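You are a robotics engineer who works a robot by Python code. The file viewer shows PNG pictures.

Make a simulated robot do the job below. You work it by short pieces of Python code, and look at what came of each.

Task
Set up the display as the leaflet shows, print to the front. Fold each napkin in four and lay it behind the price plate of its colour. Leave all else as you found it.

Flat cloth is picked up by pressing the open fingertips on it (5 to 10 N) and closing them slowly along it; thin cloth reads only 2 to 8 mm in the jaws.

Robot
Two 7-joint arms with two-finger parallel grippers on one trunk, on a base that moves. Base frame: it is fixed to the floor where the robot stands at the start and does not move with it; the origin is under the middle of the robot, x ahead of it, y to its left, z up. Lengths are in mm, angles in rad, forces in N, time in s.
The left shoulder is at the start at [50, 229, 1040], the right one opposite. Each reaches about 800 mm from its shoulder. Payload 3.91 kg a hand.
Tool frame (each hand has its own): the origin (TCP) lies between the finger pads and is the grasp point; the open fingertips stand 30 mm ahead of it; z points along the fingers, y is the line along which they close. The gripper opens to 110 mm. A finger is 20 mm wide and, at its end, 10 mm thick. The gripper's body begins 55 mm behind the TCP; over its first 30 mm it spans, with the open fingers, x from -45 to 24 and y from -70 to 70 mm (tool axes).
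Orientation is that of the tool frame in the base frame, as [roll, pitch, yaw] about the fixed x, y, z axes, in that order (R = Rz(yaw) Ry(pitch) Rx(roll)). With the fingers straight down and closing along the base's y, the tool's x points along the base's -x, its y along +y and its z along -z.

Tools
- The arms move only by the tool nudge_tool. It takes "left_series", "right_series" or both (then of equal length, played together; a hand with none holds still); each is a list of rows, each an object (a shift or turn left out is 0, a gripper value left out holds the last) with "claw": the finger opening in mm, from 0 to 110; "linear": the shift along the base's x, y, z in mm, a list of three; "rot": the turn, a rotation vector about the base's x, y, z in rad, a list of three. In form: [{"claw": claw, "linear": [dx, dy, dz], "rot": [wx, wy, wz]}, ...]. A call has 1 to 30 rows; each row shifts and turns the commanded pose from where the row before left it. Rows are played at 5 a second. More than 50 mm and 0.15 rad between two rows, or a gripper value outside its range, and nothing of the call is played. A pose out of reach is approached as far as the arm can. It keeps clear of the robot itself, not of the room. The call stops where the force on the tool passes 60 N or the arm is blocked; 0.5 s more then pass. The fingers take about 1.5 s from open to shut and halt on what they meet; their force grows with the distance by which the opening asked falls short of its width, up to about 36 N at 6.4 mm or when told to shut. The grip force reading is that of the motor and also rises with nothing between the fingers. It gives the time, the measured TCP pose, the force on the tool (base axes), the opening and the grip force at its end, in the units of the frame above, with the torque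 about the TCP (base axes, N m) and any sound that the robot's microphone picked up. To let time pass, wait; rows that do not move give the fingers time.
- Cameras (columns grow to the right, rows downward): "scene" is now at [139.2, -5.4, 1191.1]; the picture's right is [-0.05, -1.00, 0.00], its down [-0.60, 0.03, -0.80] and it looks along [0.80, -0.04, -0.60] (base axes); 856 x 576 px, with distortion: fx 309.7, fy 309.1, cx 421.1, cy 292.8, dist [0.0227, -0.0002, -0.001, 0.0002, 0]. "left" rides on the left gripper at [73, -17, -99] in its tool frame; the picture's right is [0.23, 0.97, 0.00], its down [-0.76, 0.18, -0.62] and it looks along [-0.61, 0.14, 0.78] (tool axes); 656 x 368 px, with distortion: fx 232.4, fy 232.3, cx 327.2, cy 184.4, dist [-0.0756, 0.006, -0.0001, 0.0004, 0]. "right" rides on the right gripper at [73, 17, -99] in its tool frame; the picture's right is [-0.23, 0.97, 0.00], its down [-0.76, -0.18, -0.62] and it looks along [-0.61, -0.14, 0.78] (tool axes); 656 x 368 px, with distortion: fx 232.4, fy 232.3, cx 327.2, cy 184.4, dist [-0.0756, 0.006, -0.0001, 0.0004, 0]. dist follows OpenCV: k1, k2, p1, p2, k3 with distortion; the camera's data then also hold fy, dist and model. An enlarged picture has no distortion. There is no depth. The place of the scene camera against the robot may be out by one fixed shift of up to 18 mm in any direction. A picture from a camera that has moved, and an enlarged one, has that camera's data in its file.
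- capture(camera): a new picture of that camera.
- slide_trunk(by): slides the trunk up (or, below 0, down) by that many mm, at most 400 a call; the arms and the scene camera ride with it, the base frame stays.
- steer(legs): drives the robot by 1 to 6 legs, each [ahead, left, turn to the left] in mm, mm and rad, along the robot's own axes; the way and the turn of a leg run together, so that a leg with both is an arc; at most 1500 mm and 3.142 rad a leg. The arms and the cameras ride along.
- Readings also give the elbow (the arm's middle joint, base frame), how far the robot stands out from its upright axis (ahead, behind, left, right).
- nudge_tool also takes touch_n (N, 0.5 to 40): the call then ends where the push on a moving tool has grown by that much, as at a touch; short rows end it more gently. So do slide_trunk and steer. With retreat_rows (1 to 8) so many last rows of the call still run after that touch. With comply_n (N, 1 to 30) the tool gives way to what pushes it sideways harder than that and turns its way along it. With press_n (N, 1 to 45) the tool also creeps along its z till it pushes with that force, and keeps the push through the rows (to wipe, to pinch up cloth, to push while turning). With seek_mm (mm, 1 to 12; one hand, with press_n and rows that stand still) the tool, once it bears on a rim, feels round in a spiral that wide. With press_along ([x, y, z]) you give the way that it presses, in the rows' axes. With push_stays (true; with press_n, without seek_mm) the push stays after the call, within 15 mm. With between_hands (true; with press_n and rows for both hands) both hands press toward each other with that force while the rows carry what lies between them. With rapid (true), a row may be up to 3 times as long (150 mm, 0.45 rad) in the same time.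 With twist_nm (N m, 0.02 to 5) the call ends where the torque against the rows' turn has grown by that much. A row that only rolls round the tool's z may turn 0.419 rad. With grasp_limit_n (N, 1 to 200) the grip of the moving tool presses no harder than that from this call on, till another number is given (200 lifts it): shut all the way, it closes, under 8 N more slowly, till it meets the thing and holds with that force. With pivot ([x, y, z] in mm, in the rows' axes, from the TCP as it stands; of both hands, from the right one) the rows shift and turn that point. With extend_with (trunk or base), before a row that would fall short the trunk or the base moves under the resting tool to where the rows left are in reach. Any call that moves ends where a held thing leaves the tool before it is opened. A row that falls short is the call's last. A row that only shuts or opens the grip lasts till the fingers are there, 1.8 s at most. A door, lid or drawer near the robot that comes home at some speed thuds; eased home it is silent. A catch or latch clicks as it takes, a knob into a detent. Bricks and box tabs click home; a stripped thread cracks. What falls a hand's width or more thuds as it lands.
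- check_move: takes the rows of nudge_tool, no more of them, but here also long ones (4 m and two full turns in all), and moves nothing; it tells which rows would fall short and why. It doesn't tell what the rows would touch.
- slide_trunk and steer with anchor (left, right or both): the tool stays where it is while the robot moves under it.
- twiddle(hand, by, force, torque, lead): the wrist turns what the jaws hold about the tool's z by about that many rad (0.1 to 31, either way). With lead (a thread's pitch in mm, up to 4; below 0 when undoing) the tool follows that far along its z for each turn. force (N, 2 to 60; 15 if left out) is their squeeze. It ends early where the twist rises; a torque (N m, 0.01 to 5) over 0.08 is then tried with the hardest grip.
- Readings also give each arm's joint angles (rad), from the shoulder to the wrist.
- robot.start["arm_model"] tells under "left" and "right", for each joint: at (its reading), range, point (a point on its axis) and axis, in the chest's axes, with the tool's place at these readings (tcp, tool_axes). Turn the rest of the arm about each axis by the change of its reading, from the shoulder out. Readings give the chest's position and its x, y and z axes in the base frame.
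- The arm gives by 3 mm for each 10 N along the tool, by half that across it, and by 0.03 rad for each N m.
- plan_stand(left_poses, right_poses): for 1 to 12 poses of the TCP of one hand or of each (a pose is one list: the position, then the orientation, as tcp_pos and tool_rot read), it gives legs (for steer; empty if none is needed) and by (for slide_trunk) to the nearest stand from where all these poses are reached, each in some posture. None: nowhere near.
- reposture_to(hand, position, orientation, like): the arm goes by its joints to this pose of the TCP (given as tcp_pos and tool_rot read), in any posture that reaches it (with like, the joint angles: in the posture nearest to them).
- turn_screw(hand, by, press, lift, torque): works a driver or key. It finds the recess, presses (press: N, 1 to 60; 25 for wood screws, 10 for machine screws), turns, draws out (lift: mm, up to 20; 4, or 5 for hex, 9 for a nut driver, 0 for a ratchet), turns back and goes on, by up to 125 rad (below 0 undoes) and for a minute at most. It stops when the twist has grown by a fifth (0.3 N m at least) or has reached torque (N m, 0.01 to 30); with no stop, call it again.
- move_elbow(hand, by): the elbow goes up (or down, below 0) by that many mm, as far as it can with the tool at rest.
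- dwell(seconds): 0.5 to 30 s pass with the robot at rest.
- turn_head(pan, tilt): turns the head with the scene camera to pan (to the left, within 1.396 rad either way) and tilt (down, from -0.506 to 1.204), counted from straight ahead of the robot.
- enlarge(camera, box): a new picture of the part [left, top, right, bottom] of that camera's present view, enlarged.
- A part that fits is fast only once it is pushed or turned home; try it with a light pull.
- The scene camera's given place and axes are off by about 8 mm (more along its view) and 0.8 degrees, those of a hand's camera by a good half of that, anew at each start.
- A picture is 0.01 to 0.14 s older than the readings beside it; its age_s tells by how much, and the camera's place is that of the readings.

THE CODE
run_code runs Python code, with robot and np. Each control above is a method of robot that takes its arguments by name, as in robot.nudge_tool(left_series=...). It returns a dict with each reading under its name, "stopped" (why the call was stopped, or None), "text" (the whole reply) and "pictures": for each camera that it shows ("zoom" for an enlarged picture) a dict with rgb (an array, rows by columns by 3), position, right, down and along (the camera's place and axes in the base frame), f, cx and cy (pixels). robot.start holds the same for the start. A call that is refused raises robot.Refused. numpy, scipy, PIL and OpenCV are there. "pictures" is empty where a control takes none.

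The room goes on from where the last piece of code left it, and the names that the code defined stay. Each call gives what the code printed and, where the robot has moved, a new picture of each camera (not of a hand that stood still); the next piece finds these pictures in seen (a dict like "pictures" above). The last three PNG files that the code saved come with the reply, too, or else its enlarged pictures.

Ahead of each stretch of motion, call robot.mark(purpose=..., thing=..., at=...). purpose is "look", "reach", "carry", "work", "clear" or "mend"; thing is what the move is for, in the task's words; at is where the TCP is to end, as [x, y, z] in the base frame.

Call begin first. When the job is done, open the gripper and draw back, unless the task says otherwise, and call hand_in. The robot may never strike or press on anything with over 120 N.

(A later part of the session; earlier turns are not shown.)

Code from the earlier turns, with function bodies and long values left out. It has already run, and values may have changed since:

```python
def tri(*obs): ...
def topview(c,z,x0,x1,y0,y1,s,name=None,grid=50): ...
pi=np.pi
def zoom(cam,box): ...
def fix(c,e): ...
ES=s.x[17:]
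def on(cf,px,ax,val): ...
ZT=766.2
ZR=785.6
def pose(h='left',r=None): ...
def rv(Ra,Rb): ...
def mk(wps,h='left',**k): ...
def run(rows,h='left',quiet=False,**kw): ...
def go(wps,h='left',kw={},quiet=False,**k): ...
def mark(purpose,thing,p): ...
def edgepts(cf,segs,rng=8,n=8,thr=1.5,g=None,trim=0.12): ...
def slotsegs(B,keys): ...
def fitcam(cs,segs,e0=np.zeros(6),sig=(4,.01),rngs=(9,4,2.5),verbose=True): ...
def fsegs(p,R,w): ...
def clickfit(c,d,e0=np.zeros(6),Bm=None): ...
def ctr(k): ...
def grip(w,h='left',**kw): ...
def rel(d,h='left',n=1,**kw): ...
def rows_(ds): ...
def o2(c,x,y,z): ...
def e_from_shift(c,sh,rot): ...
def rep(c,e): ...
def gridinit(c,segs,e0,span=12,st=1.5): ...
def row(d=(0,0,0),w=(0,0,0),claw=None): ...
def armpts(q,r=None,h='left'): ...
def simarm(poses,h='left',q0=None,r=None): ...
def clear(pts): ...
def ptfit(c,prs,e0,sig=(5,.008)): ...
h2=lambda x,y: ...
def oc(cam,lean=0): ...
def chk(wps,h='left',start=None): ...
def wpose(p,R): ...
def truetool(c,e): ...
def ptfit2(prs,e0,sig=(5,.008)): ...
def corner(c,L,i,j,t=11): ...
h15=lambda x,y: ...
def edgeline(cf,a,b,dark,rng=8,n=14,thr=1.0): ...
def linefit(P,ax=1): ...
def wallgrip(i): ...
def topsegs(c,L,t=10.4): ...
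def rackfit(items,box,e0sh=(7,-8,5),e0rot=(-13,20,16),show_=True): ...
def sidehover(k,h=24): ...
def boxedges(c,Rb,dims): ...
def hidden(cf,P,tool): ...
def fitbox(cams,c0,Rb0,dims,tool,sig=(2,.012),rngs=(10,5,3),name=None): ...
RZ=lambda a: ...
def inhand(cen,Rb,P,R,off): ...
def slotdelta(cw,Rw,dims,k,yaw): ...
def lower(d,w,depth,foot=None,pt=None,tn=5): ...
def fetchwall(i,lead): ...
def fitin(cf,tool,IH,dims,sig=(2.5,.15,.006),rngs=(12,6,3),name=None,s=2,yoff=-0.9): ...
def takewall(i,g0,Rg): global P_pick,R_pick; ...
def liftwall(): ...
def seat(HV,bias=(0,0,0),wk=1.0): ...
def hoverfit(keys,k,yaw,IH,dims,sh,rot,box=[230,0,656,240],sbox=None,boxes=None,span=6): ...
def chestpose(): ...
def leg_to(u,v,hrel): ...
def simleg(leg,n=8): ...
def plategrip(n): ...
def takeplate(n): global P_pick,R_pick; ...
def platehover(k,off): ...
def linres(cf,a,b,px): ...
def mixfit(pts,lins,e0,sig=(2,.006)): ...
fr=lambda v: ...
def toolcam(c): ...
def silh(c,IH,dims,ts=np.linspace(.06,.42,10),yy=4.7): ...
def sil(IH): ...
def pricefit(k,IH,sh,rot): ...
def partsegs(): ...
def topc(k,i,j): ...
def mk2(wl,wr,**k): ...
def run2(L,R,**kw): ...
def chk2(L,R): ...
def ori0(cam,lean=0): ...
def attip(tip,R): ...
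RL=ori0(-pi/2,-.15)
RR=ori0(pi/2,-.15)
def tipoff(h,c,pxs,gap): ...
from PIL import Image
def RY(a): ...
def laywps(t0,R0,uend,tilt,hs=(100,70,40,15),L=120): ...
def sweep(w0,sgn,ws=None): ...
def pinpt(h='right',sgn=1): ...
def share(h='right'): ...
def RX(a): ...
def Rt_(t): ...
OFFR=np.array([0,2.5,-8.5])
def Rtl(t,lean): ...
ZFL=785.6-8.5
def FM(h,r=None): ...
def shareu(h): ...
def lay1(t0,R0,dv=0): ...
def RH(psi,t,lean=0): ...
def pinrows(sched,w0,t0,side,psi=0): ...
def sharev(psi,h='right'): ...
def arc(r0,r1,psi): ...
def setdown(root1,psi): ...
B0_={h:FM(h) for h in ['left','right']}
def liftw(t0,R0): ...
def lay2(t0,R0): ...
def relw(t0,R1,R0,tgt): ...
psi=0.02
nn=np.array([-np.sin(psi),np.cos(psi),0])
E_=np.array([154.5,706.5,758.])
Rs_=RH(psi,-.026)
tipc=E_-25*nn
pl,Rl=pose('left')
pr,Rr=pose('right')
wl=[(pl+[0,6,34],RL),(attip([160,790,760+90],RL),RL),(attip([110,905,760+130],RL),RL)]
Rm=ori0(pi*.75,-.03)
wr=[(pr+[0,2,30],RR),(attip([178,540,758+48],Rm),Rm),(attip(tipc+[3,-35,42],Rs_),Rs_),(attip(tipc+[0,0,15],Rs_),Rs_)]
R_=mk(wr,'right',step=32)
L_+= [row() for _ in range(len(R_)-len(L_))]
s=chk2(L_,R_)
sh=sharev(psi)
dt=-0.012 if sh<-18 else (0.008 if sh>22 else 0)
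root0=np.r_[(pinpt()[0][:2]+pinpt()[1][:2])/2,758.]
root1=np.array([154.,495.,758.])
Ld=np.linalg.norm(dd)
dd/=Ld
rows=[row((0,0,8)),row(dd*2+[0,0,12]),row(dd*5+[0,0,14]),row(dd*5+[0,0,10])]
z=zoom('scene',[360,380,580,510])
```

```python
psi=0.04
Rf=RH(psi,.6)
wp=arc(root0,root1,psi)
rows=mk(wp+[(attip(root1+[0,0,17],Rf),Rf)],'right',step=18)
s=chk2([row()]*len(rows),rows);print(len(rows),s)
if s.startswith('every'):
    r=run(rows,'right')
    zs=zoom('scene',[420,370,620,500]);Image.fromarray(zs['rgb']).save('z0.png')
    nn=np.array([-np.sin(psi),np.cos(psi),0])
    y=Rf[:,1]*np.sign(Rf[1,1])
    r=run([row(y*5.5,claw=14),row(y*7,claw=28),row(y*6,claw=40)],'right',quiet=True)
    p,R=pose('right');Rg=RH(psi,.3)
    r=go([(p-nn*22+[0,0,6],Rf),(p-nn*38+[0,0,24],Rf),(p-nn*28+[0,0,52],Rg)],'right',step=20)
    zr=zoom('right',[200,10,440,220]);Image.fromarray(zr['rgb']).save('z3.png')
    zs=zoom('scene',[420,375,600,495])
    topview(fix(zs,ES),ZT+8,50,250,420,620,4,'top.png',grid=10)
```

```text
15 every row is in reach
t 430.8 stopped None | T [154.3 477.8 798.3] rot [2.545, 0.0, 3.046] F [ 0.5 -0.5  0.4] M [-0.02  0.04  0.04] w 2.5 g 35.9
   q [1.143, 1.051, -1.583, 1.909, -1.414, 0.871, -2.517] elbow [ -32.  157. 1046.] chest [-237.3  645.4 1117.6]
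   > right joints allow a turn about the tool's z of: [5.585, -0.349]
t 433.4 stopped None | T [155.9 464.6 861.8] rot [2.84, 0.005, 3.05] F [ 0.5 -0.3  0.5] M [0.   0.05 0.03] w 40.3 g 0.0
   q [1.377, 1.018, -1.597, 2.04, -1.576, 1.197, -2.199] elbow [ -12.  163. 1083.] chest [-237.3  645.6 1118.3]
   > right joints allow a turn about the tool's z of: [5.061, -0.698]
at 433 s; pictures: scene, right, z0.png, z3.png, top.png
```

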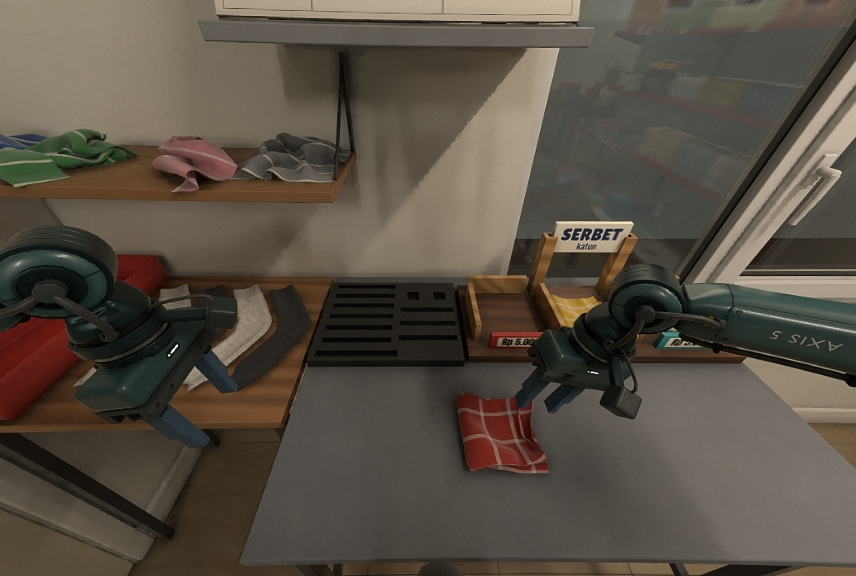

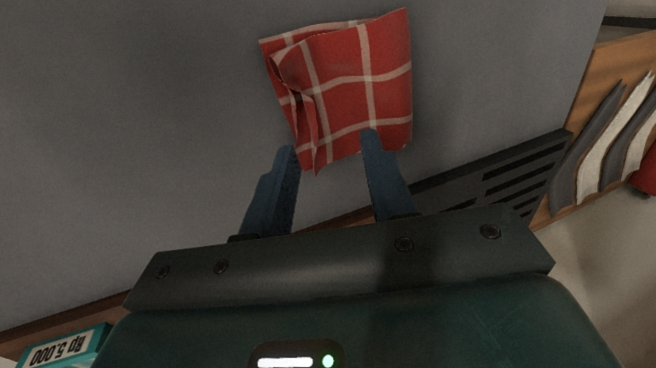

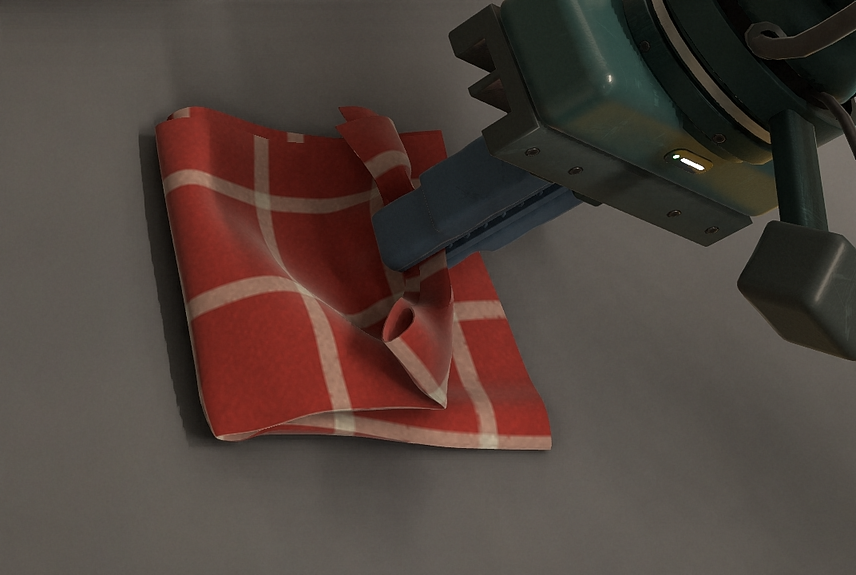

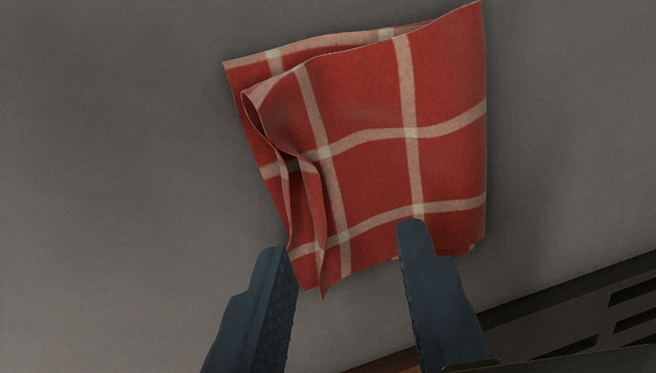

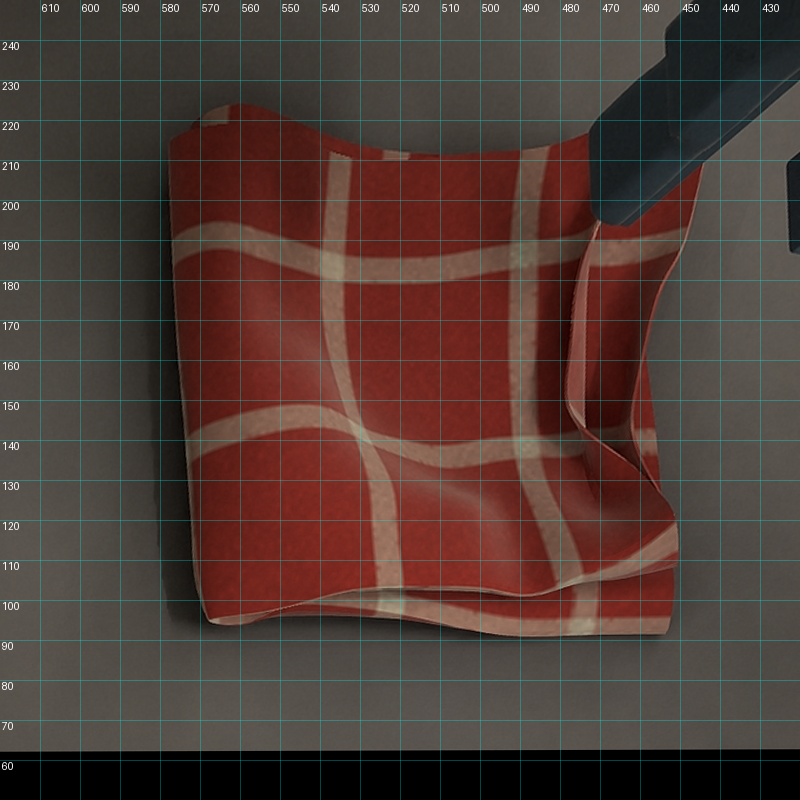

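```python
Rb_=RH(psi,-.11);P_=np.array([168.,512.,758.])
mark('work','red napkin, smooth the hem flat',attip(P_-nn*32+[0,0,3],Rb_))
wp=[(attip(P_+[0,-8,56],RH(psi,.05)),RH(psi,.05)),(attip(P_+[0,0,32],Rb_),Rb_),(attip(P_+[0,0,6.5],Rb_),Rb_)]
rows=mk(wp,'right',step=22)
for x in rows: x['claw']=0.
r=run(rows,'right',quiet=True)
rows=[row(claw=0)]*5+[row(-nn*4.3)]*3+pinrows([(13,-.075),(20,-.06),(27,-.05),(33,-.044),(39,-.038)],0,-.11,1,psi)
r=run(rows+[row()],'right',press_n=4.5)
z=zoom('right',[200,0,460,230]);Image.fromarray(z['rgb']).save('z3.png')
zs=zoom('scene',[420,375,600,495]);Image.fromarray(zs['rgb']).save('z.png')
topview(fix(zs,ES),ZT+8,50,250,420,620,4,'top.png',grid=10)
```

```text
t 438.0 stopped None | T [168.6 481.2 789.5] rot [-3.103, -0.002, 3.044] F [0.6 1.2 3. ] M [ 0.09  0.09 -0.01] w 39.3 g 0.6
   q [1.374, 0.724, -1.784, 1.892, -1.841, 1.332, -1.96] elbow [  51.  225. 1065.] chest [-237.7  645.6 1117.6]
   > right joints allow a turn about the tool's z of: [5.061, -1.047]
at 438 s; pictures: scene, right, z3.png, z.png, top.png
```

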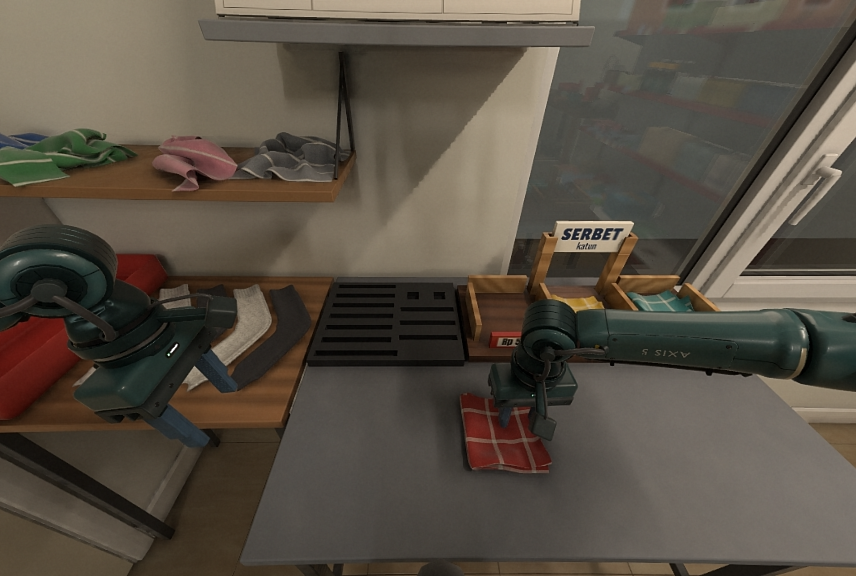

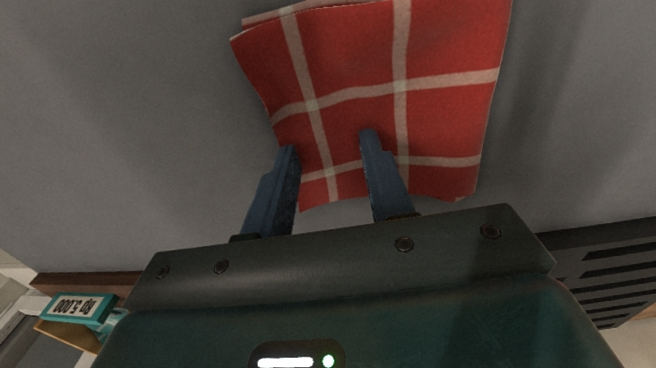

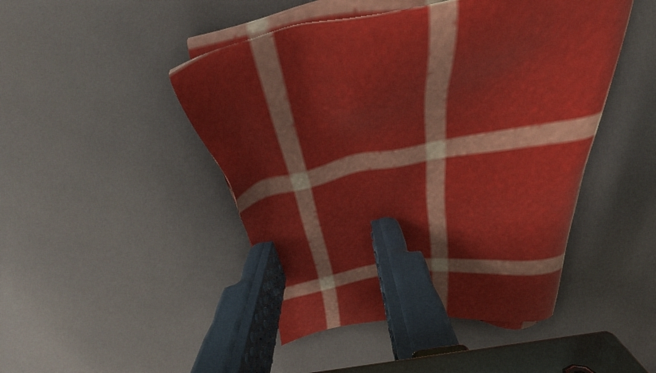

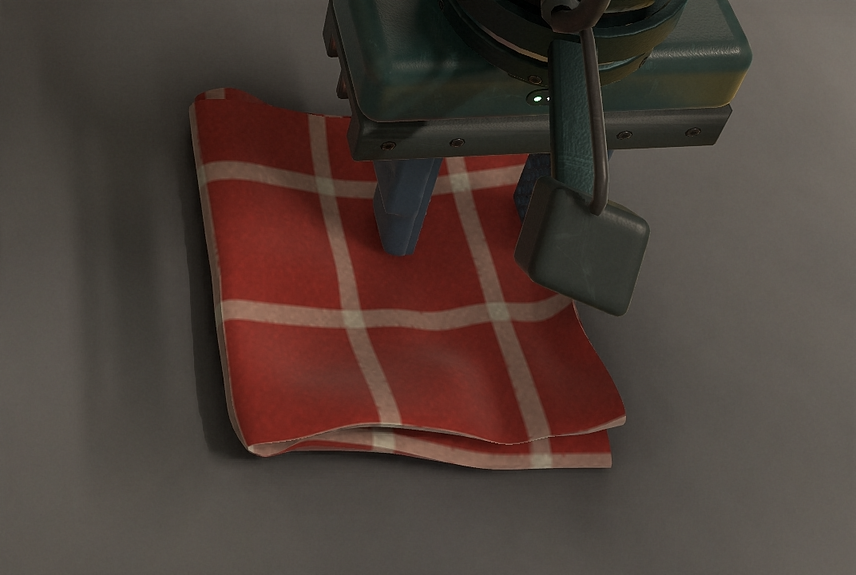

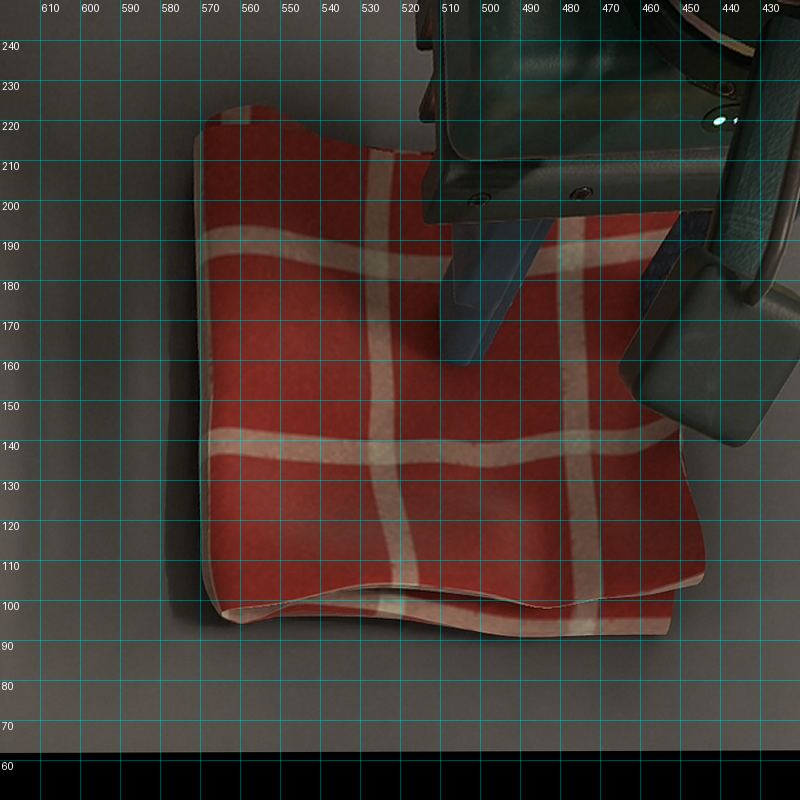

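```python
psi=0.02;nn=np.array([-np.sin(psi),np.cos(psi),0])
A_=np.array([155.,574.,758.]);Rc_=RH(psi,-.04);tipc=A_-nn*16
p,R=pose('right')
mark('reach','red napkin, by its second fold',attip(tipc,Rc_))
wp=[(p+[0,3,34],None),(attip(tipc+[0,-8,40],Rc_),Rc_),(attip(tipc+[0,0,27],Rc_),Rc_)]
rows=mk(wp,'right',step=24)
for i,x in enumerate(rows):
    if i>=3: x['claw']=48.
r=run(rows,'right')
print(pinpt())
c=fix(robot.capture(camera='right')['pictures']['right'],np.zeros(6))
topview(c,758+10,60,250,420,630,4,'top_right.png',grid=10)
```

```text
t 439.9 stopped None | T [155.1 557.9 813.9] rot [-3.1, 0.0, 3.03] F [ 0.4 -0.   0.8] M [0.   0.05 0.  ] w 48.1 g 0.1
   q [1.395, 0.517, -1.738, 1.885, -1.808, 1.421, -1.763] elbow [  86.  280. 1065.] chest [-237.6  645.5 1117.6]
   > right joints allow a turn about the tool's z of: [5.061, -1.222]
(array([155.7 , 532.65, 784.93]), array([154.5 , 580.69, 782.93]), 0.0416)
at 440 s; pictures: scene, right, top_right.png
```

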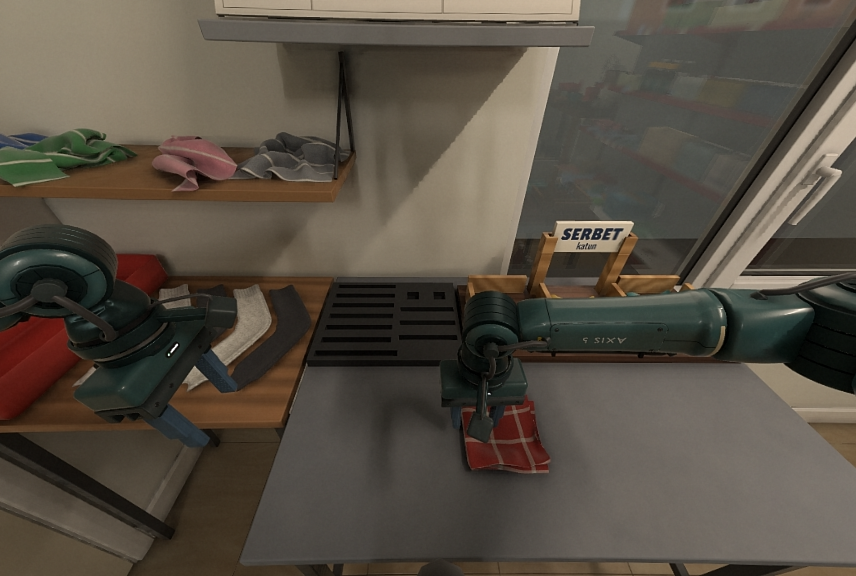

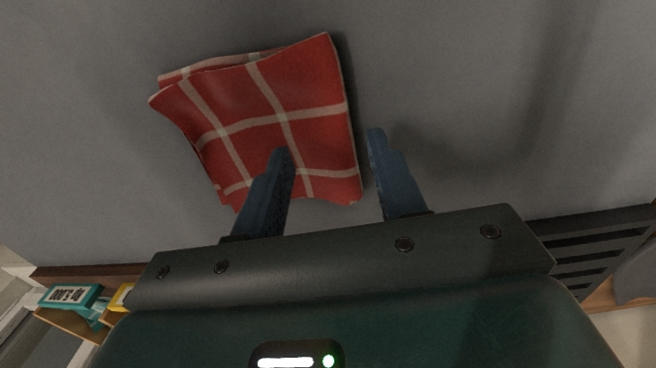

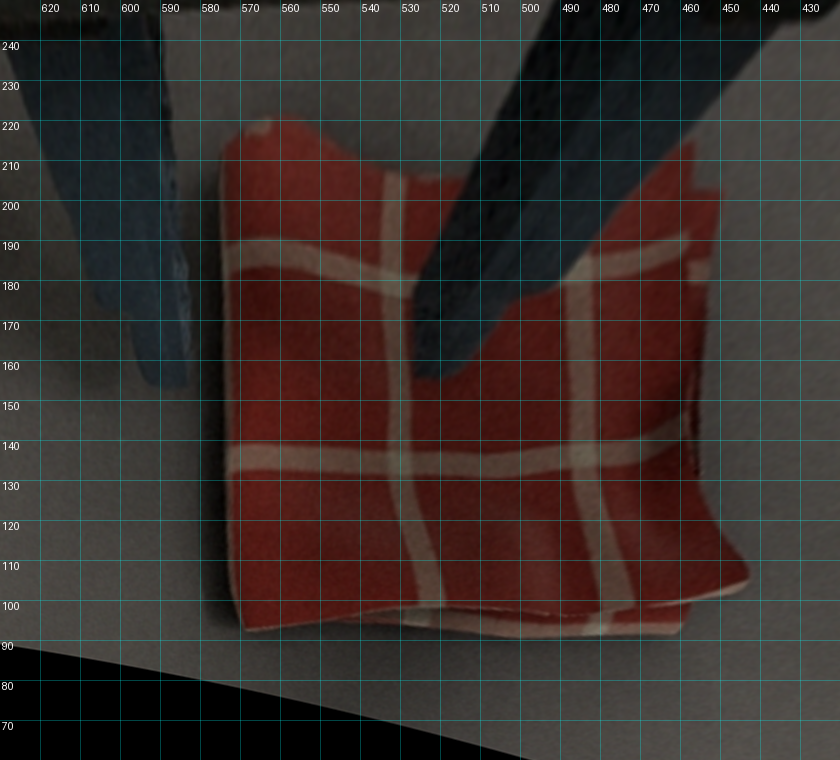

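```python
B0_['right']=FM('right')
r=run([row(nn*1.5+[0,0,-8]),row((0,0,-8)),row((0,0,-6))],'right',quiet=True)
r=run([row()]*5,'right',press_n=7)
sh=sharev(psi);print(pinpt(),sh)
t0=-.04;dt=0.012 if sh>12 else 0
sched=[(43,-.043+dt),(38,-.047+dt),(33,-.052+dt),(28,-.06+dt),(23,-.07+dt),(18,-.085+dt),(14,-.1+dt),(5,-.13,0)]
rows=[row(-nn*1.5)]+pinrows(sched,48,t0,-1,psi)
r=run(rows+[row(claw=0)]*2,'right',press_n=7)
print(pinpt(),sharev(psi))
mark('carry','red napkin',attip([414,472,ZFL+12],Rtl(-.45,.2)))
r=run([row((0,0,8)),row(-nn*2+[0,0,12]),row(-nn*4+[0,0,16]),row(-nn*4+[0,0,14])],'right')
z=zoom('right',[200,20,440,230]);Image.fromarray(z['rgb']).save('z3.png')
zs=zoom('scene',[420,375,600,495]);Image.fromarray(zs['rgb']).save('z.png')
```

```text
t 442.0 stopped None | T [155.4 559.7 787.7] rot [-3.098, 0.0, 3.032] F [-0.7 -1.4  7.9] M [-0.08  0.07  0.01] w 48.1 g 0.0
   q [1.347, 0.497, -1.766, 1.843, -1.857, 1.381, -1.77] elbow [  86.  285. 1052.] chest [-238.   645.4 1117.6]
   > right joints allow a turn about the tool's z of: [5.061, -1.222]
(array([156.12, 534.35, 758.78]), array([154.82, 582.39, 756.68]), 0.0436) -6.0
t 444.4 stopped None | T [155.6 540.5 788.2] rot [-3.018, 0.003, 3.028] F [0.1 2.7 6.2] M [0.06 0.04 0.  ] w 4.2 g 7.2
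   q [1.368, 0.506, -1.794, 1.852, -1.866, 1.438, -1.761] elbow [  86.  282. 1057.] chest [-238.   645.8 1117.6]
   > right joints allow a turn about the tool's z of: [5.061, -1.222]
(array([155.86, 534.75, 758.69]), array([155.77, 538.92, 758.17]), 0.1236) -5.9
t 445.6 stopped None | T [155.5 529.  836. ] rot [-3.014, 0.002, 3.028] F [0.5 0.1 0.2] M [-0.01  0.05 -0.01] w 3.8 g 5.2
   q [1.45, 0.564, -1.74, 1.93, -1.778, 1.515, -1.772] elbow [  82.  268. 1082.] chest [-237.6  645.4 1117.6]
   > right joints allow a turn about the tool's z of: [4.887, -1.222]
at 446 s; pictures: scene, right, z3.png, z.png
```

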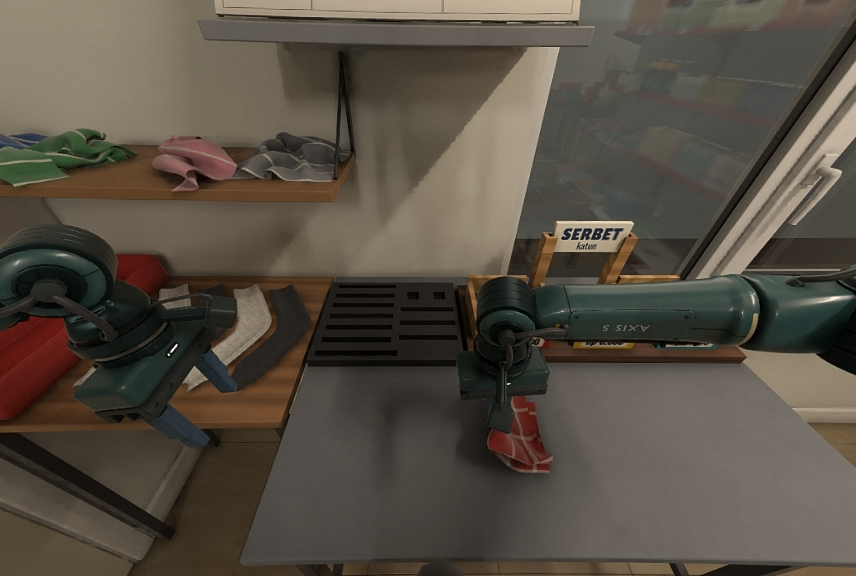

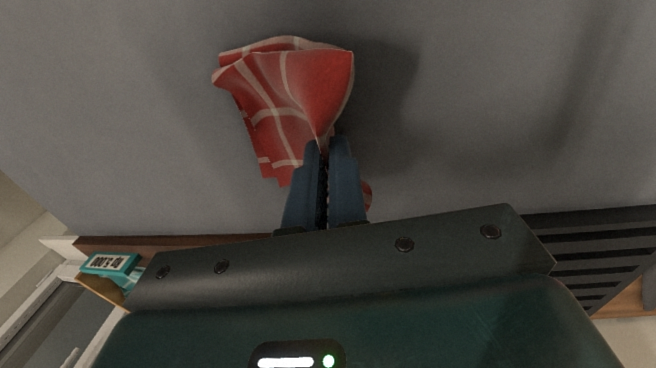

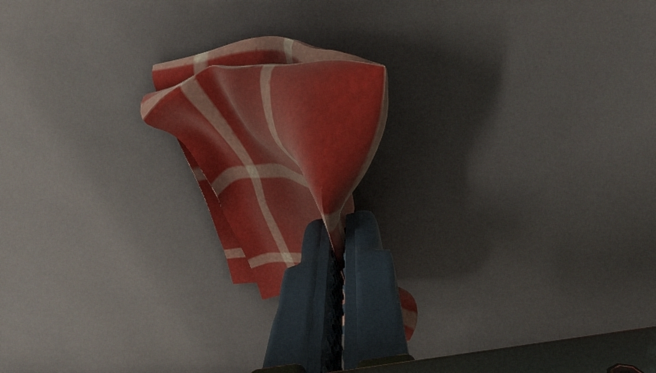

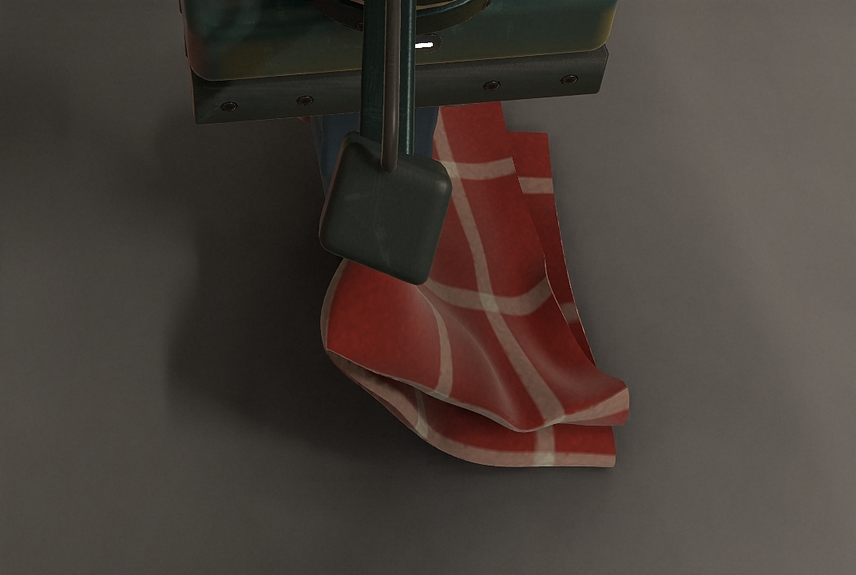

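```python
Ra=Rtl(-.12,.15);R1=RH(psi,-.125)
wp=[(attip([158,524,758+115],R1),R1),(attip([200,460,758+182],RH(0,-.125,.05)),RH(0,-.125,.05)),(attip([320,355,ZFL+170],Ra),Ra),(attip([412,335,ZFL+165],Ra),Ra),(attip([412,333,ZFL+152],Ra),Ra)]
rows=mk(wp,'right',step=30)
s=chk2([row()]*len(rows),rows);print(len(rows),s)
if s.startswith('every'):
    r=run(rows,'right')
    zr=zoom('right',[170,0,470,230]);Image.fromarray(zr['rgb']).save('z3.png')
    zs=zoom('scene',[480,230,650,365]);Image.fromarray(zs['rgb']).save('z.png')
```

```text
16 every row is in reach
t 449.3 stopped None | T [408.  336.8 958.1] rot [-3.016, 0.145, 3.023] F [0.4 0.1 0.1] M [0.   0.05 0.  ] w 3.8 g 5.0
   q [1.639, 0.515, -1.613, 0.853, -1.686, 1.508, -2.813] elbow [  91.  281. 1134.] chest [-237.5  645.1 1115.4]
   > right joints allow a turn about the tool's z of: [5.76, -0.175]
at 449 s; pictures: scene, right, z3.png, z.png
```

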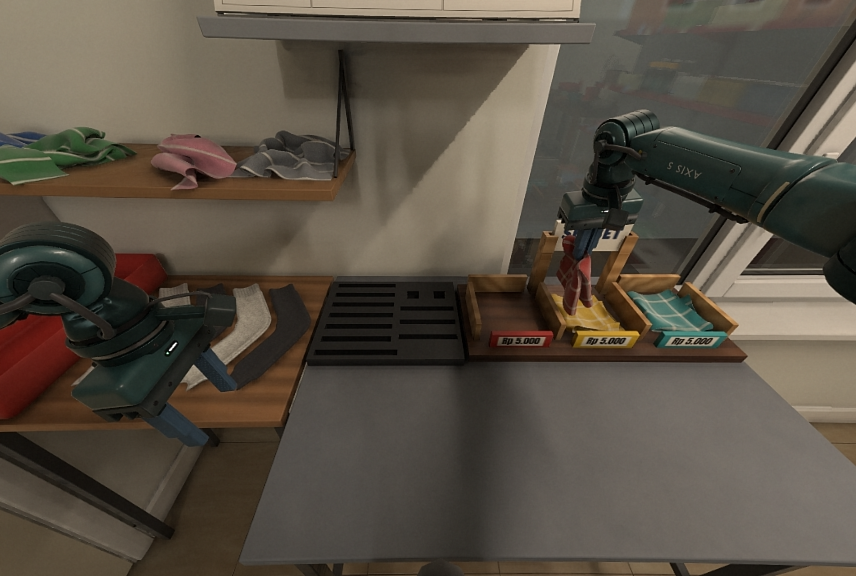

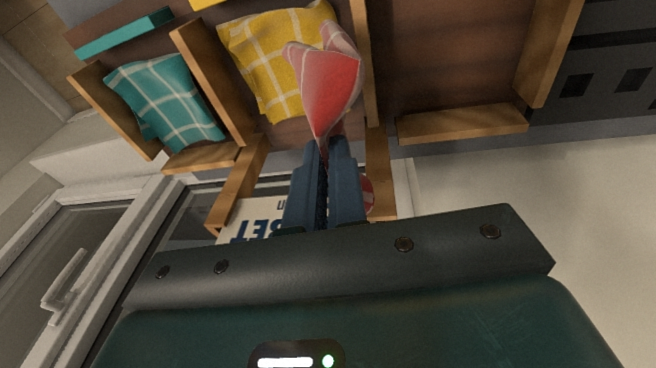

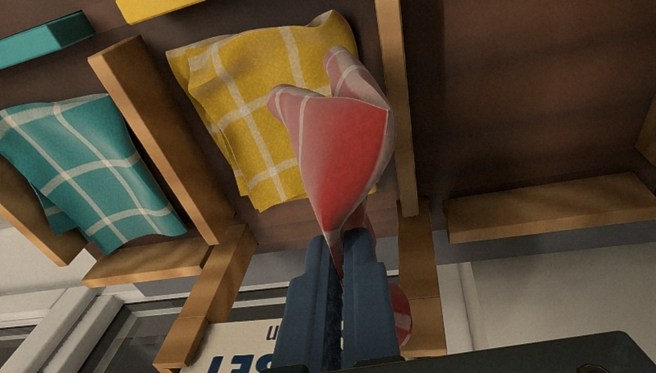

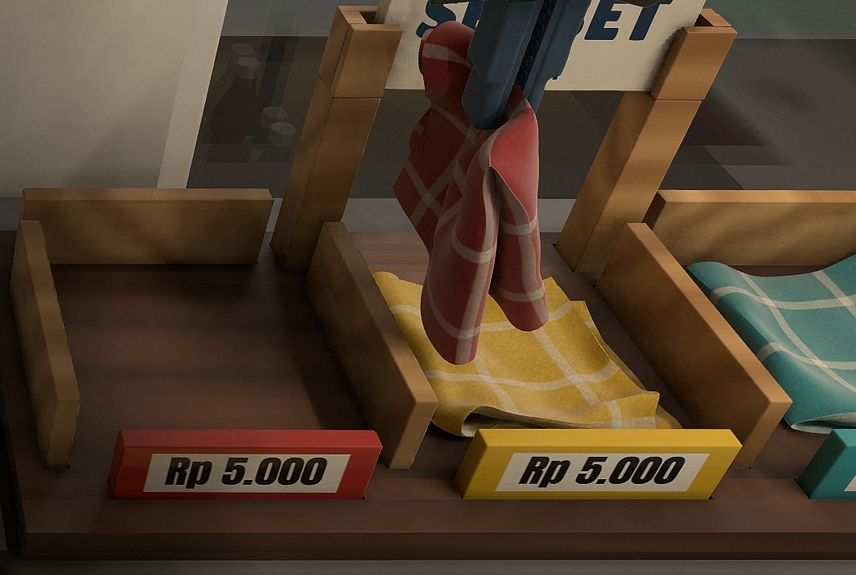

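```python
Ra=Rtl(-.14,.17);Rb=Rtl(-.25,.2);Rb2=Rtl(-.38,.2);Rc=Rtl(-.45,.2)
U_=413
wp=[(attip([U_,334,ZFL+131],Ra),Ra),(attip([U_,349,ZFL+116],Ra),Ra),(attip([U_,379,ZFL+103],Rb),Rb),(attip([U_,410,ZFL+85],Rb2),Rb2),(attip([U_,433,ZFL+57],Rc),Rc),(attip([U_,449,ZFL+32],Rc),Rc),(attip([U_,474,ZFL+18],Rc),Rc)]
rows=mk(wp,'right',step=14)
s=chk2([row()]*len(rows),rows);print(len(rows),s)
if s.startswith('every'):
    r=run(rows,'right')
    zr=zoom('right',[170,0,470,230]);Image.fromarray(zr['rgb']).save('z3.png')
    zs=zoom('scene',[460,270,575,352]);Image.fromarray(zs['rgb']).save('z.png')
```

```text
17 every row is in reach
t 454.4 stopped None | T [407.3 486.2 822.5] rot [-2.69, 0.181, 3.091] F [ 0.2 -0.2  0.4] M [ 0.03  0.03 -0.01] w 3.8 g 5.3
   q [1.429, 0.054, -1.812, 0.656, -1.943, 1.412, -2.48] elbow [ 119.  418. 1067.] chest [-237.5  645.2 1115.4]
   > right joints allow a turn about the tool's z of: [5.585, -0.524]
at 455 s; pictures: scene, right, z3.png, z.png
```

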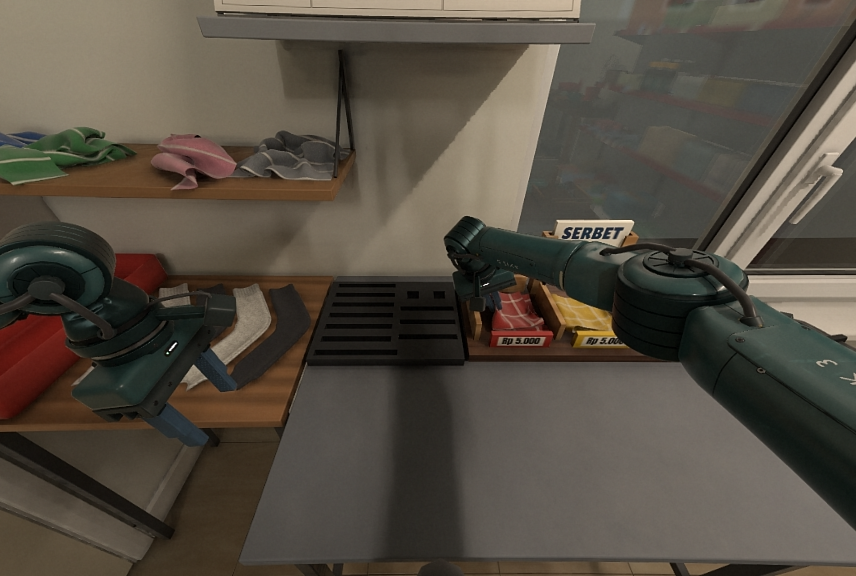

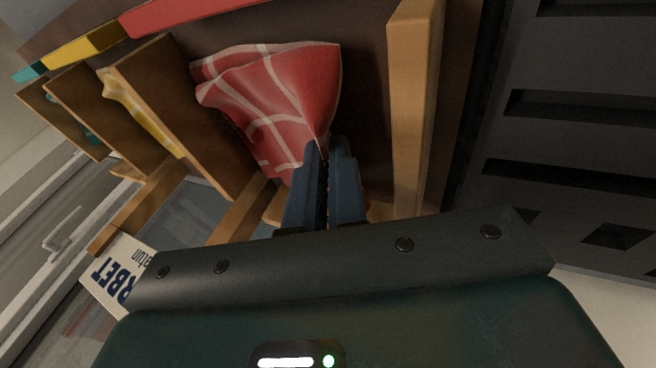

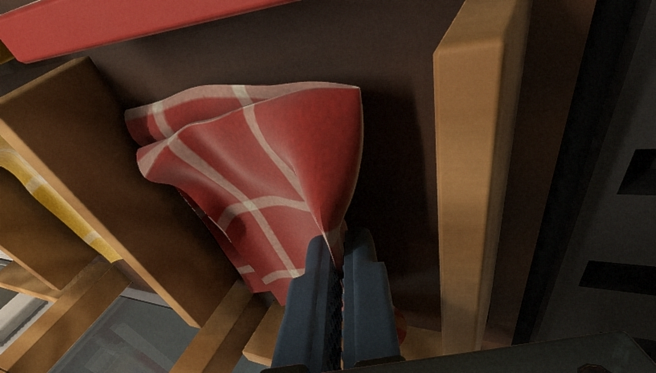

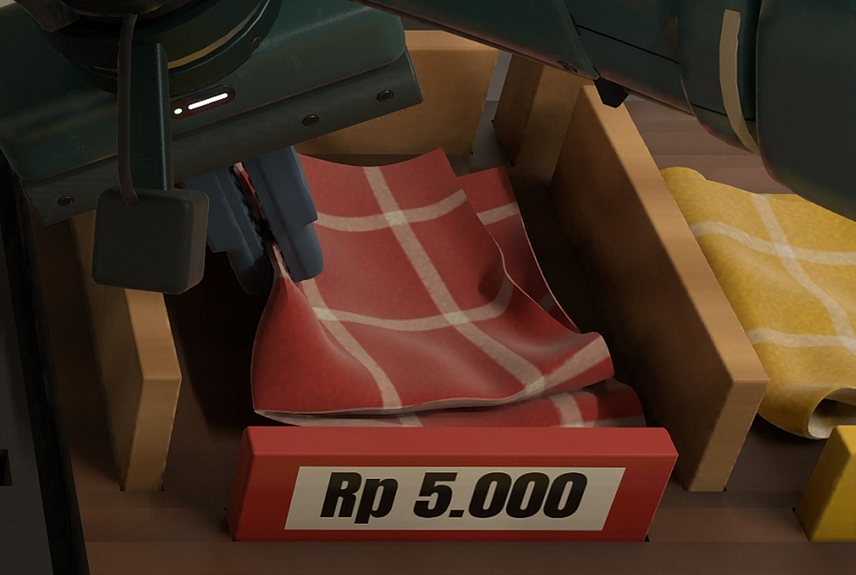

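```python
p,R=pose('right');y=R[:,1]*np.sign(R[1,1])
mark('clear','red napkin',p+[-50,15,85])
r=run([row((0,2,-3)),row((0,1,-3)),row(-y*3,claw=14),row(-y*5,claw=28),row(claw=28)],'right',quiet=True)
p,R=pose('right')
r=go([(p-R[:,2]*35,None),(p+[-50,12,85],Rtl(-.15,.15))],'right',step=22)
zr=zoom('right',[170,0,470,230]);Image.fromarray(zr['rgb']).save('z3.png')
zs=zoom('scene',[460,270,575,352]);Image.fromarray(zs['rgb']).save('z.png')
cr2=fix(zr,np.zeros(6));cr2['position']=cr2['position']-OFFR
topview(cr2,ZR+8,320,520,345,545,4,'top_right.png',grid=10)
```

```text
t 458.0 stopped None | T [356.5 493.9 905. ] rot [-2.986, 0.15, 3.028] F [ 0.4 -0.1  0.4] M [ 0.02  0.05 -0.01] w 27.7 g 0.0
   q [1.566, 0.38, -1.646, 1.196, -1.765, 1.504, -2.325] elbow [ 108.  320. 1112.] chest [-237.5  645.1 1115.4]
   > right joints allow a turn about the tool's z of: [5.411, -0.698]
at 458 s; pictures: scene, right, z3.png, z.png, top_right.png
```

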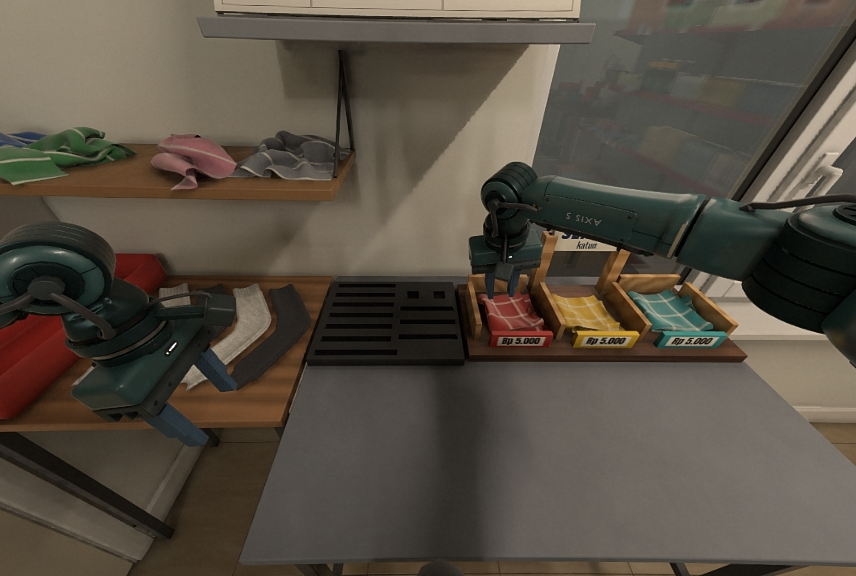

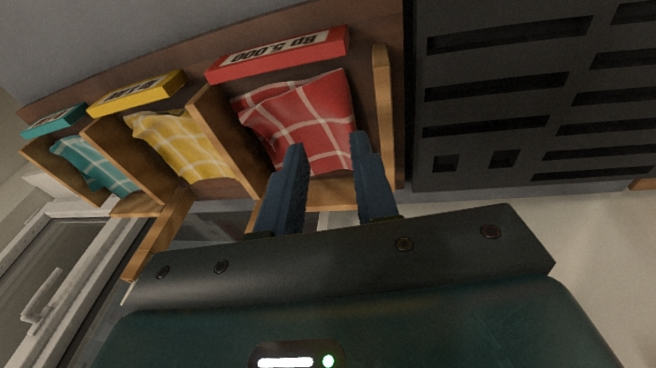

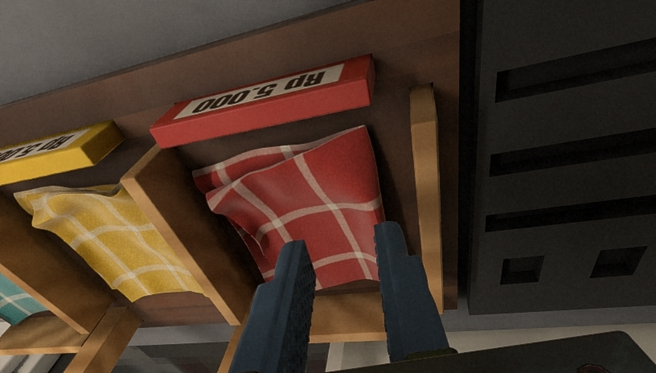

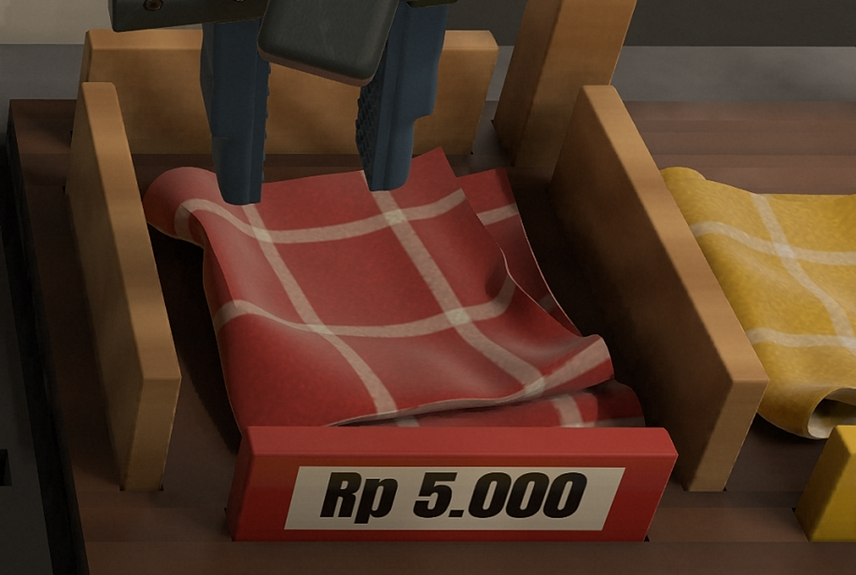

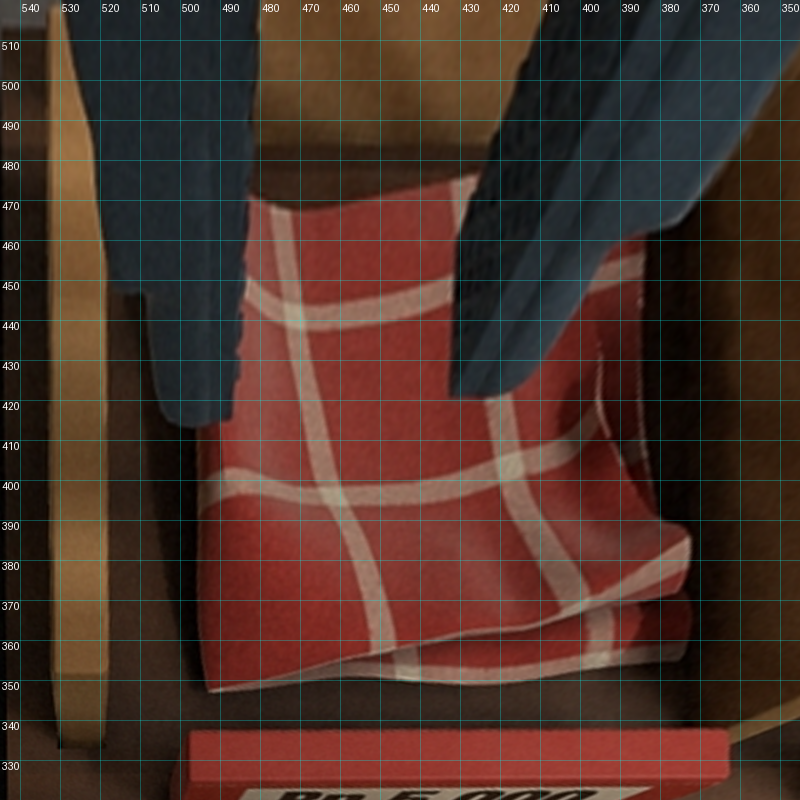

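```python
cs_=fix(zs,ES)
for nm,a,b in [('fold at line2',(222,315),(380,207)),('cross',(320,329),(330,207)),('cross2',(457,318),(278,222)),('cross back',(263,236),(358,257)),('right tube',(606,342),(207,203)),('edge at line2',(511,283),(255,238))]:
    P,e=tri((cs_,*a),(cr2,*b));print(nm,(P-[0,0,ZR]).round(1),e)
for px in [(146,200),(185,168),(192,203)]: print(px,[(on(cs_,px,0,u)-[0,0,ZR]).round() for u in (435,460,470)])
for px in [(443,149),(503,168)]: print(px,[(on(cs_,px,2,ZR+h)-[0,0,ZR]).round() for h in (5,15,25)])
z=zoom('scene',[505,282,555,325]);Image.fromarray(z['rgb']).save('z.png')
```

```text
fold at line2 [394.8 495.3  18.3] [0.1, 0.1]
cross [391.8 463.6  15.5] [1.2, 1.2]
cross2 [400.1 420.3  12.5] [0.7, 0.7]
cross back [443.2 471.4   8.8] [0.7, 0.7]
right tube [366.6 389.7  33.6] [1.5, 1.5]
edge at line2 [402.1 405.5  25.7] [0.5, 0.5]
(146, 200) [array([435., 515.,  31.]), array([460., 509.,  10.]), array([470., 506.,   2.])]
(185, 168) [array([435., 504.,  44.]), array([460., 497.,  24.]), array([470., 495.,  16.])]
(192, 203) [array([435., 500.,  30.]), array([460., 493.,   9.]), array([470., 490.,   1.])]
(443, 149) [array([495., 399.,   5.]), array([483., 404.,  15.]), array([470., 409.,  25.])]
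(503, 168) [array([485., 381.,   5.]), array([473., 386.,  15.]), array([460., 392.,  25.])]
at 458 s; pictures: z.png
```

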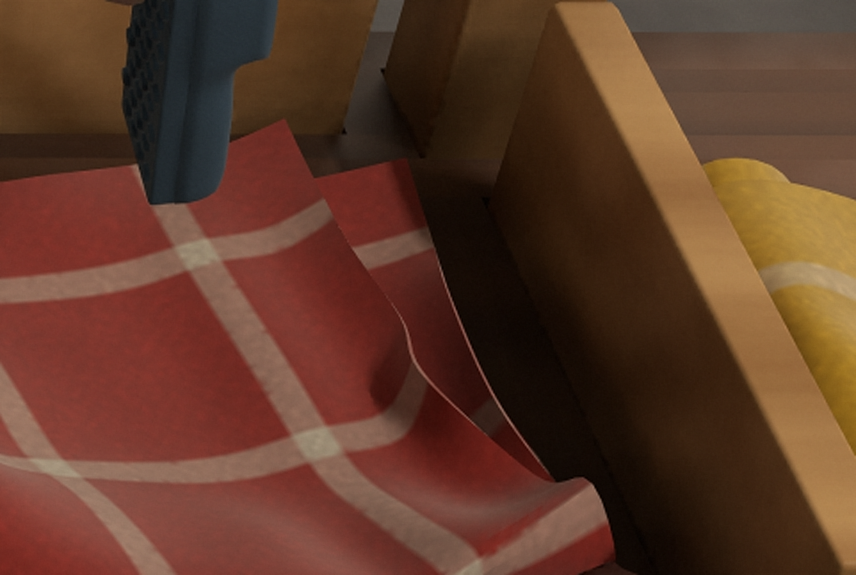

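```python
Rv=Rtl(0.0,.12);tg_=np.array([385.,355.,945.])
mark('clear','red napkin',tg_)
rows=mk([(tg_,Rv)],'right',step=35)
for x in rows: x['claw']=80.
s=chk2([row()]*len(rows),rows);print(len(rows),s)
if s.startswith('every'):
    r=run(rows,'right')
    c=robot.capture(camera='right')['pictures']['right']
    cr2=fix(c,np.zeros(6));cr2['position']=cr2['position']-OFFR;print(cr2['position'])
    zr=zoom('right',[300,0,520,170]);Image.fromarray(np.clip(zr['rgb']*1.5,0,255).astype('u1')).save('z3.png')
    zr2=zoom('right',[130,0,370,190]);Image.fromarray(np.clip(zr2['rgb']*1.3,0,255).astype('u1')).save('z2.png')
    zs=zoom('scene',[460,270,575,352]);Image.fromarray(zs['rgb']).save('z.png')
```

```text
6 every row is in reach
t 460.2 stopped None | T [384.8 355.9 944.3] rot [3.14, 0.12, 3.007] F [ 0.3 -0.1  0.4] M [-0.01  0.04  0.  ] w 80.0 g 0.1
   q [1.59, 0.604, -1.545, 1.009, -1.623, 1.499, -2.74] elbow [  78.  256. 1121.] chest [-237.5  645.2 1115.4]
   > right joints allow a turn about the tool's z of: [5.76, -0.175]
[ 300.61  370.51 1042.8 ]
at 460 s; pictures: scene, right, z3.png, z2.png, z.png
```

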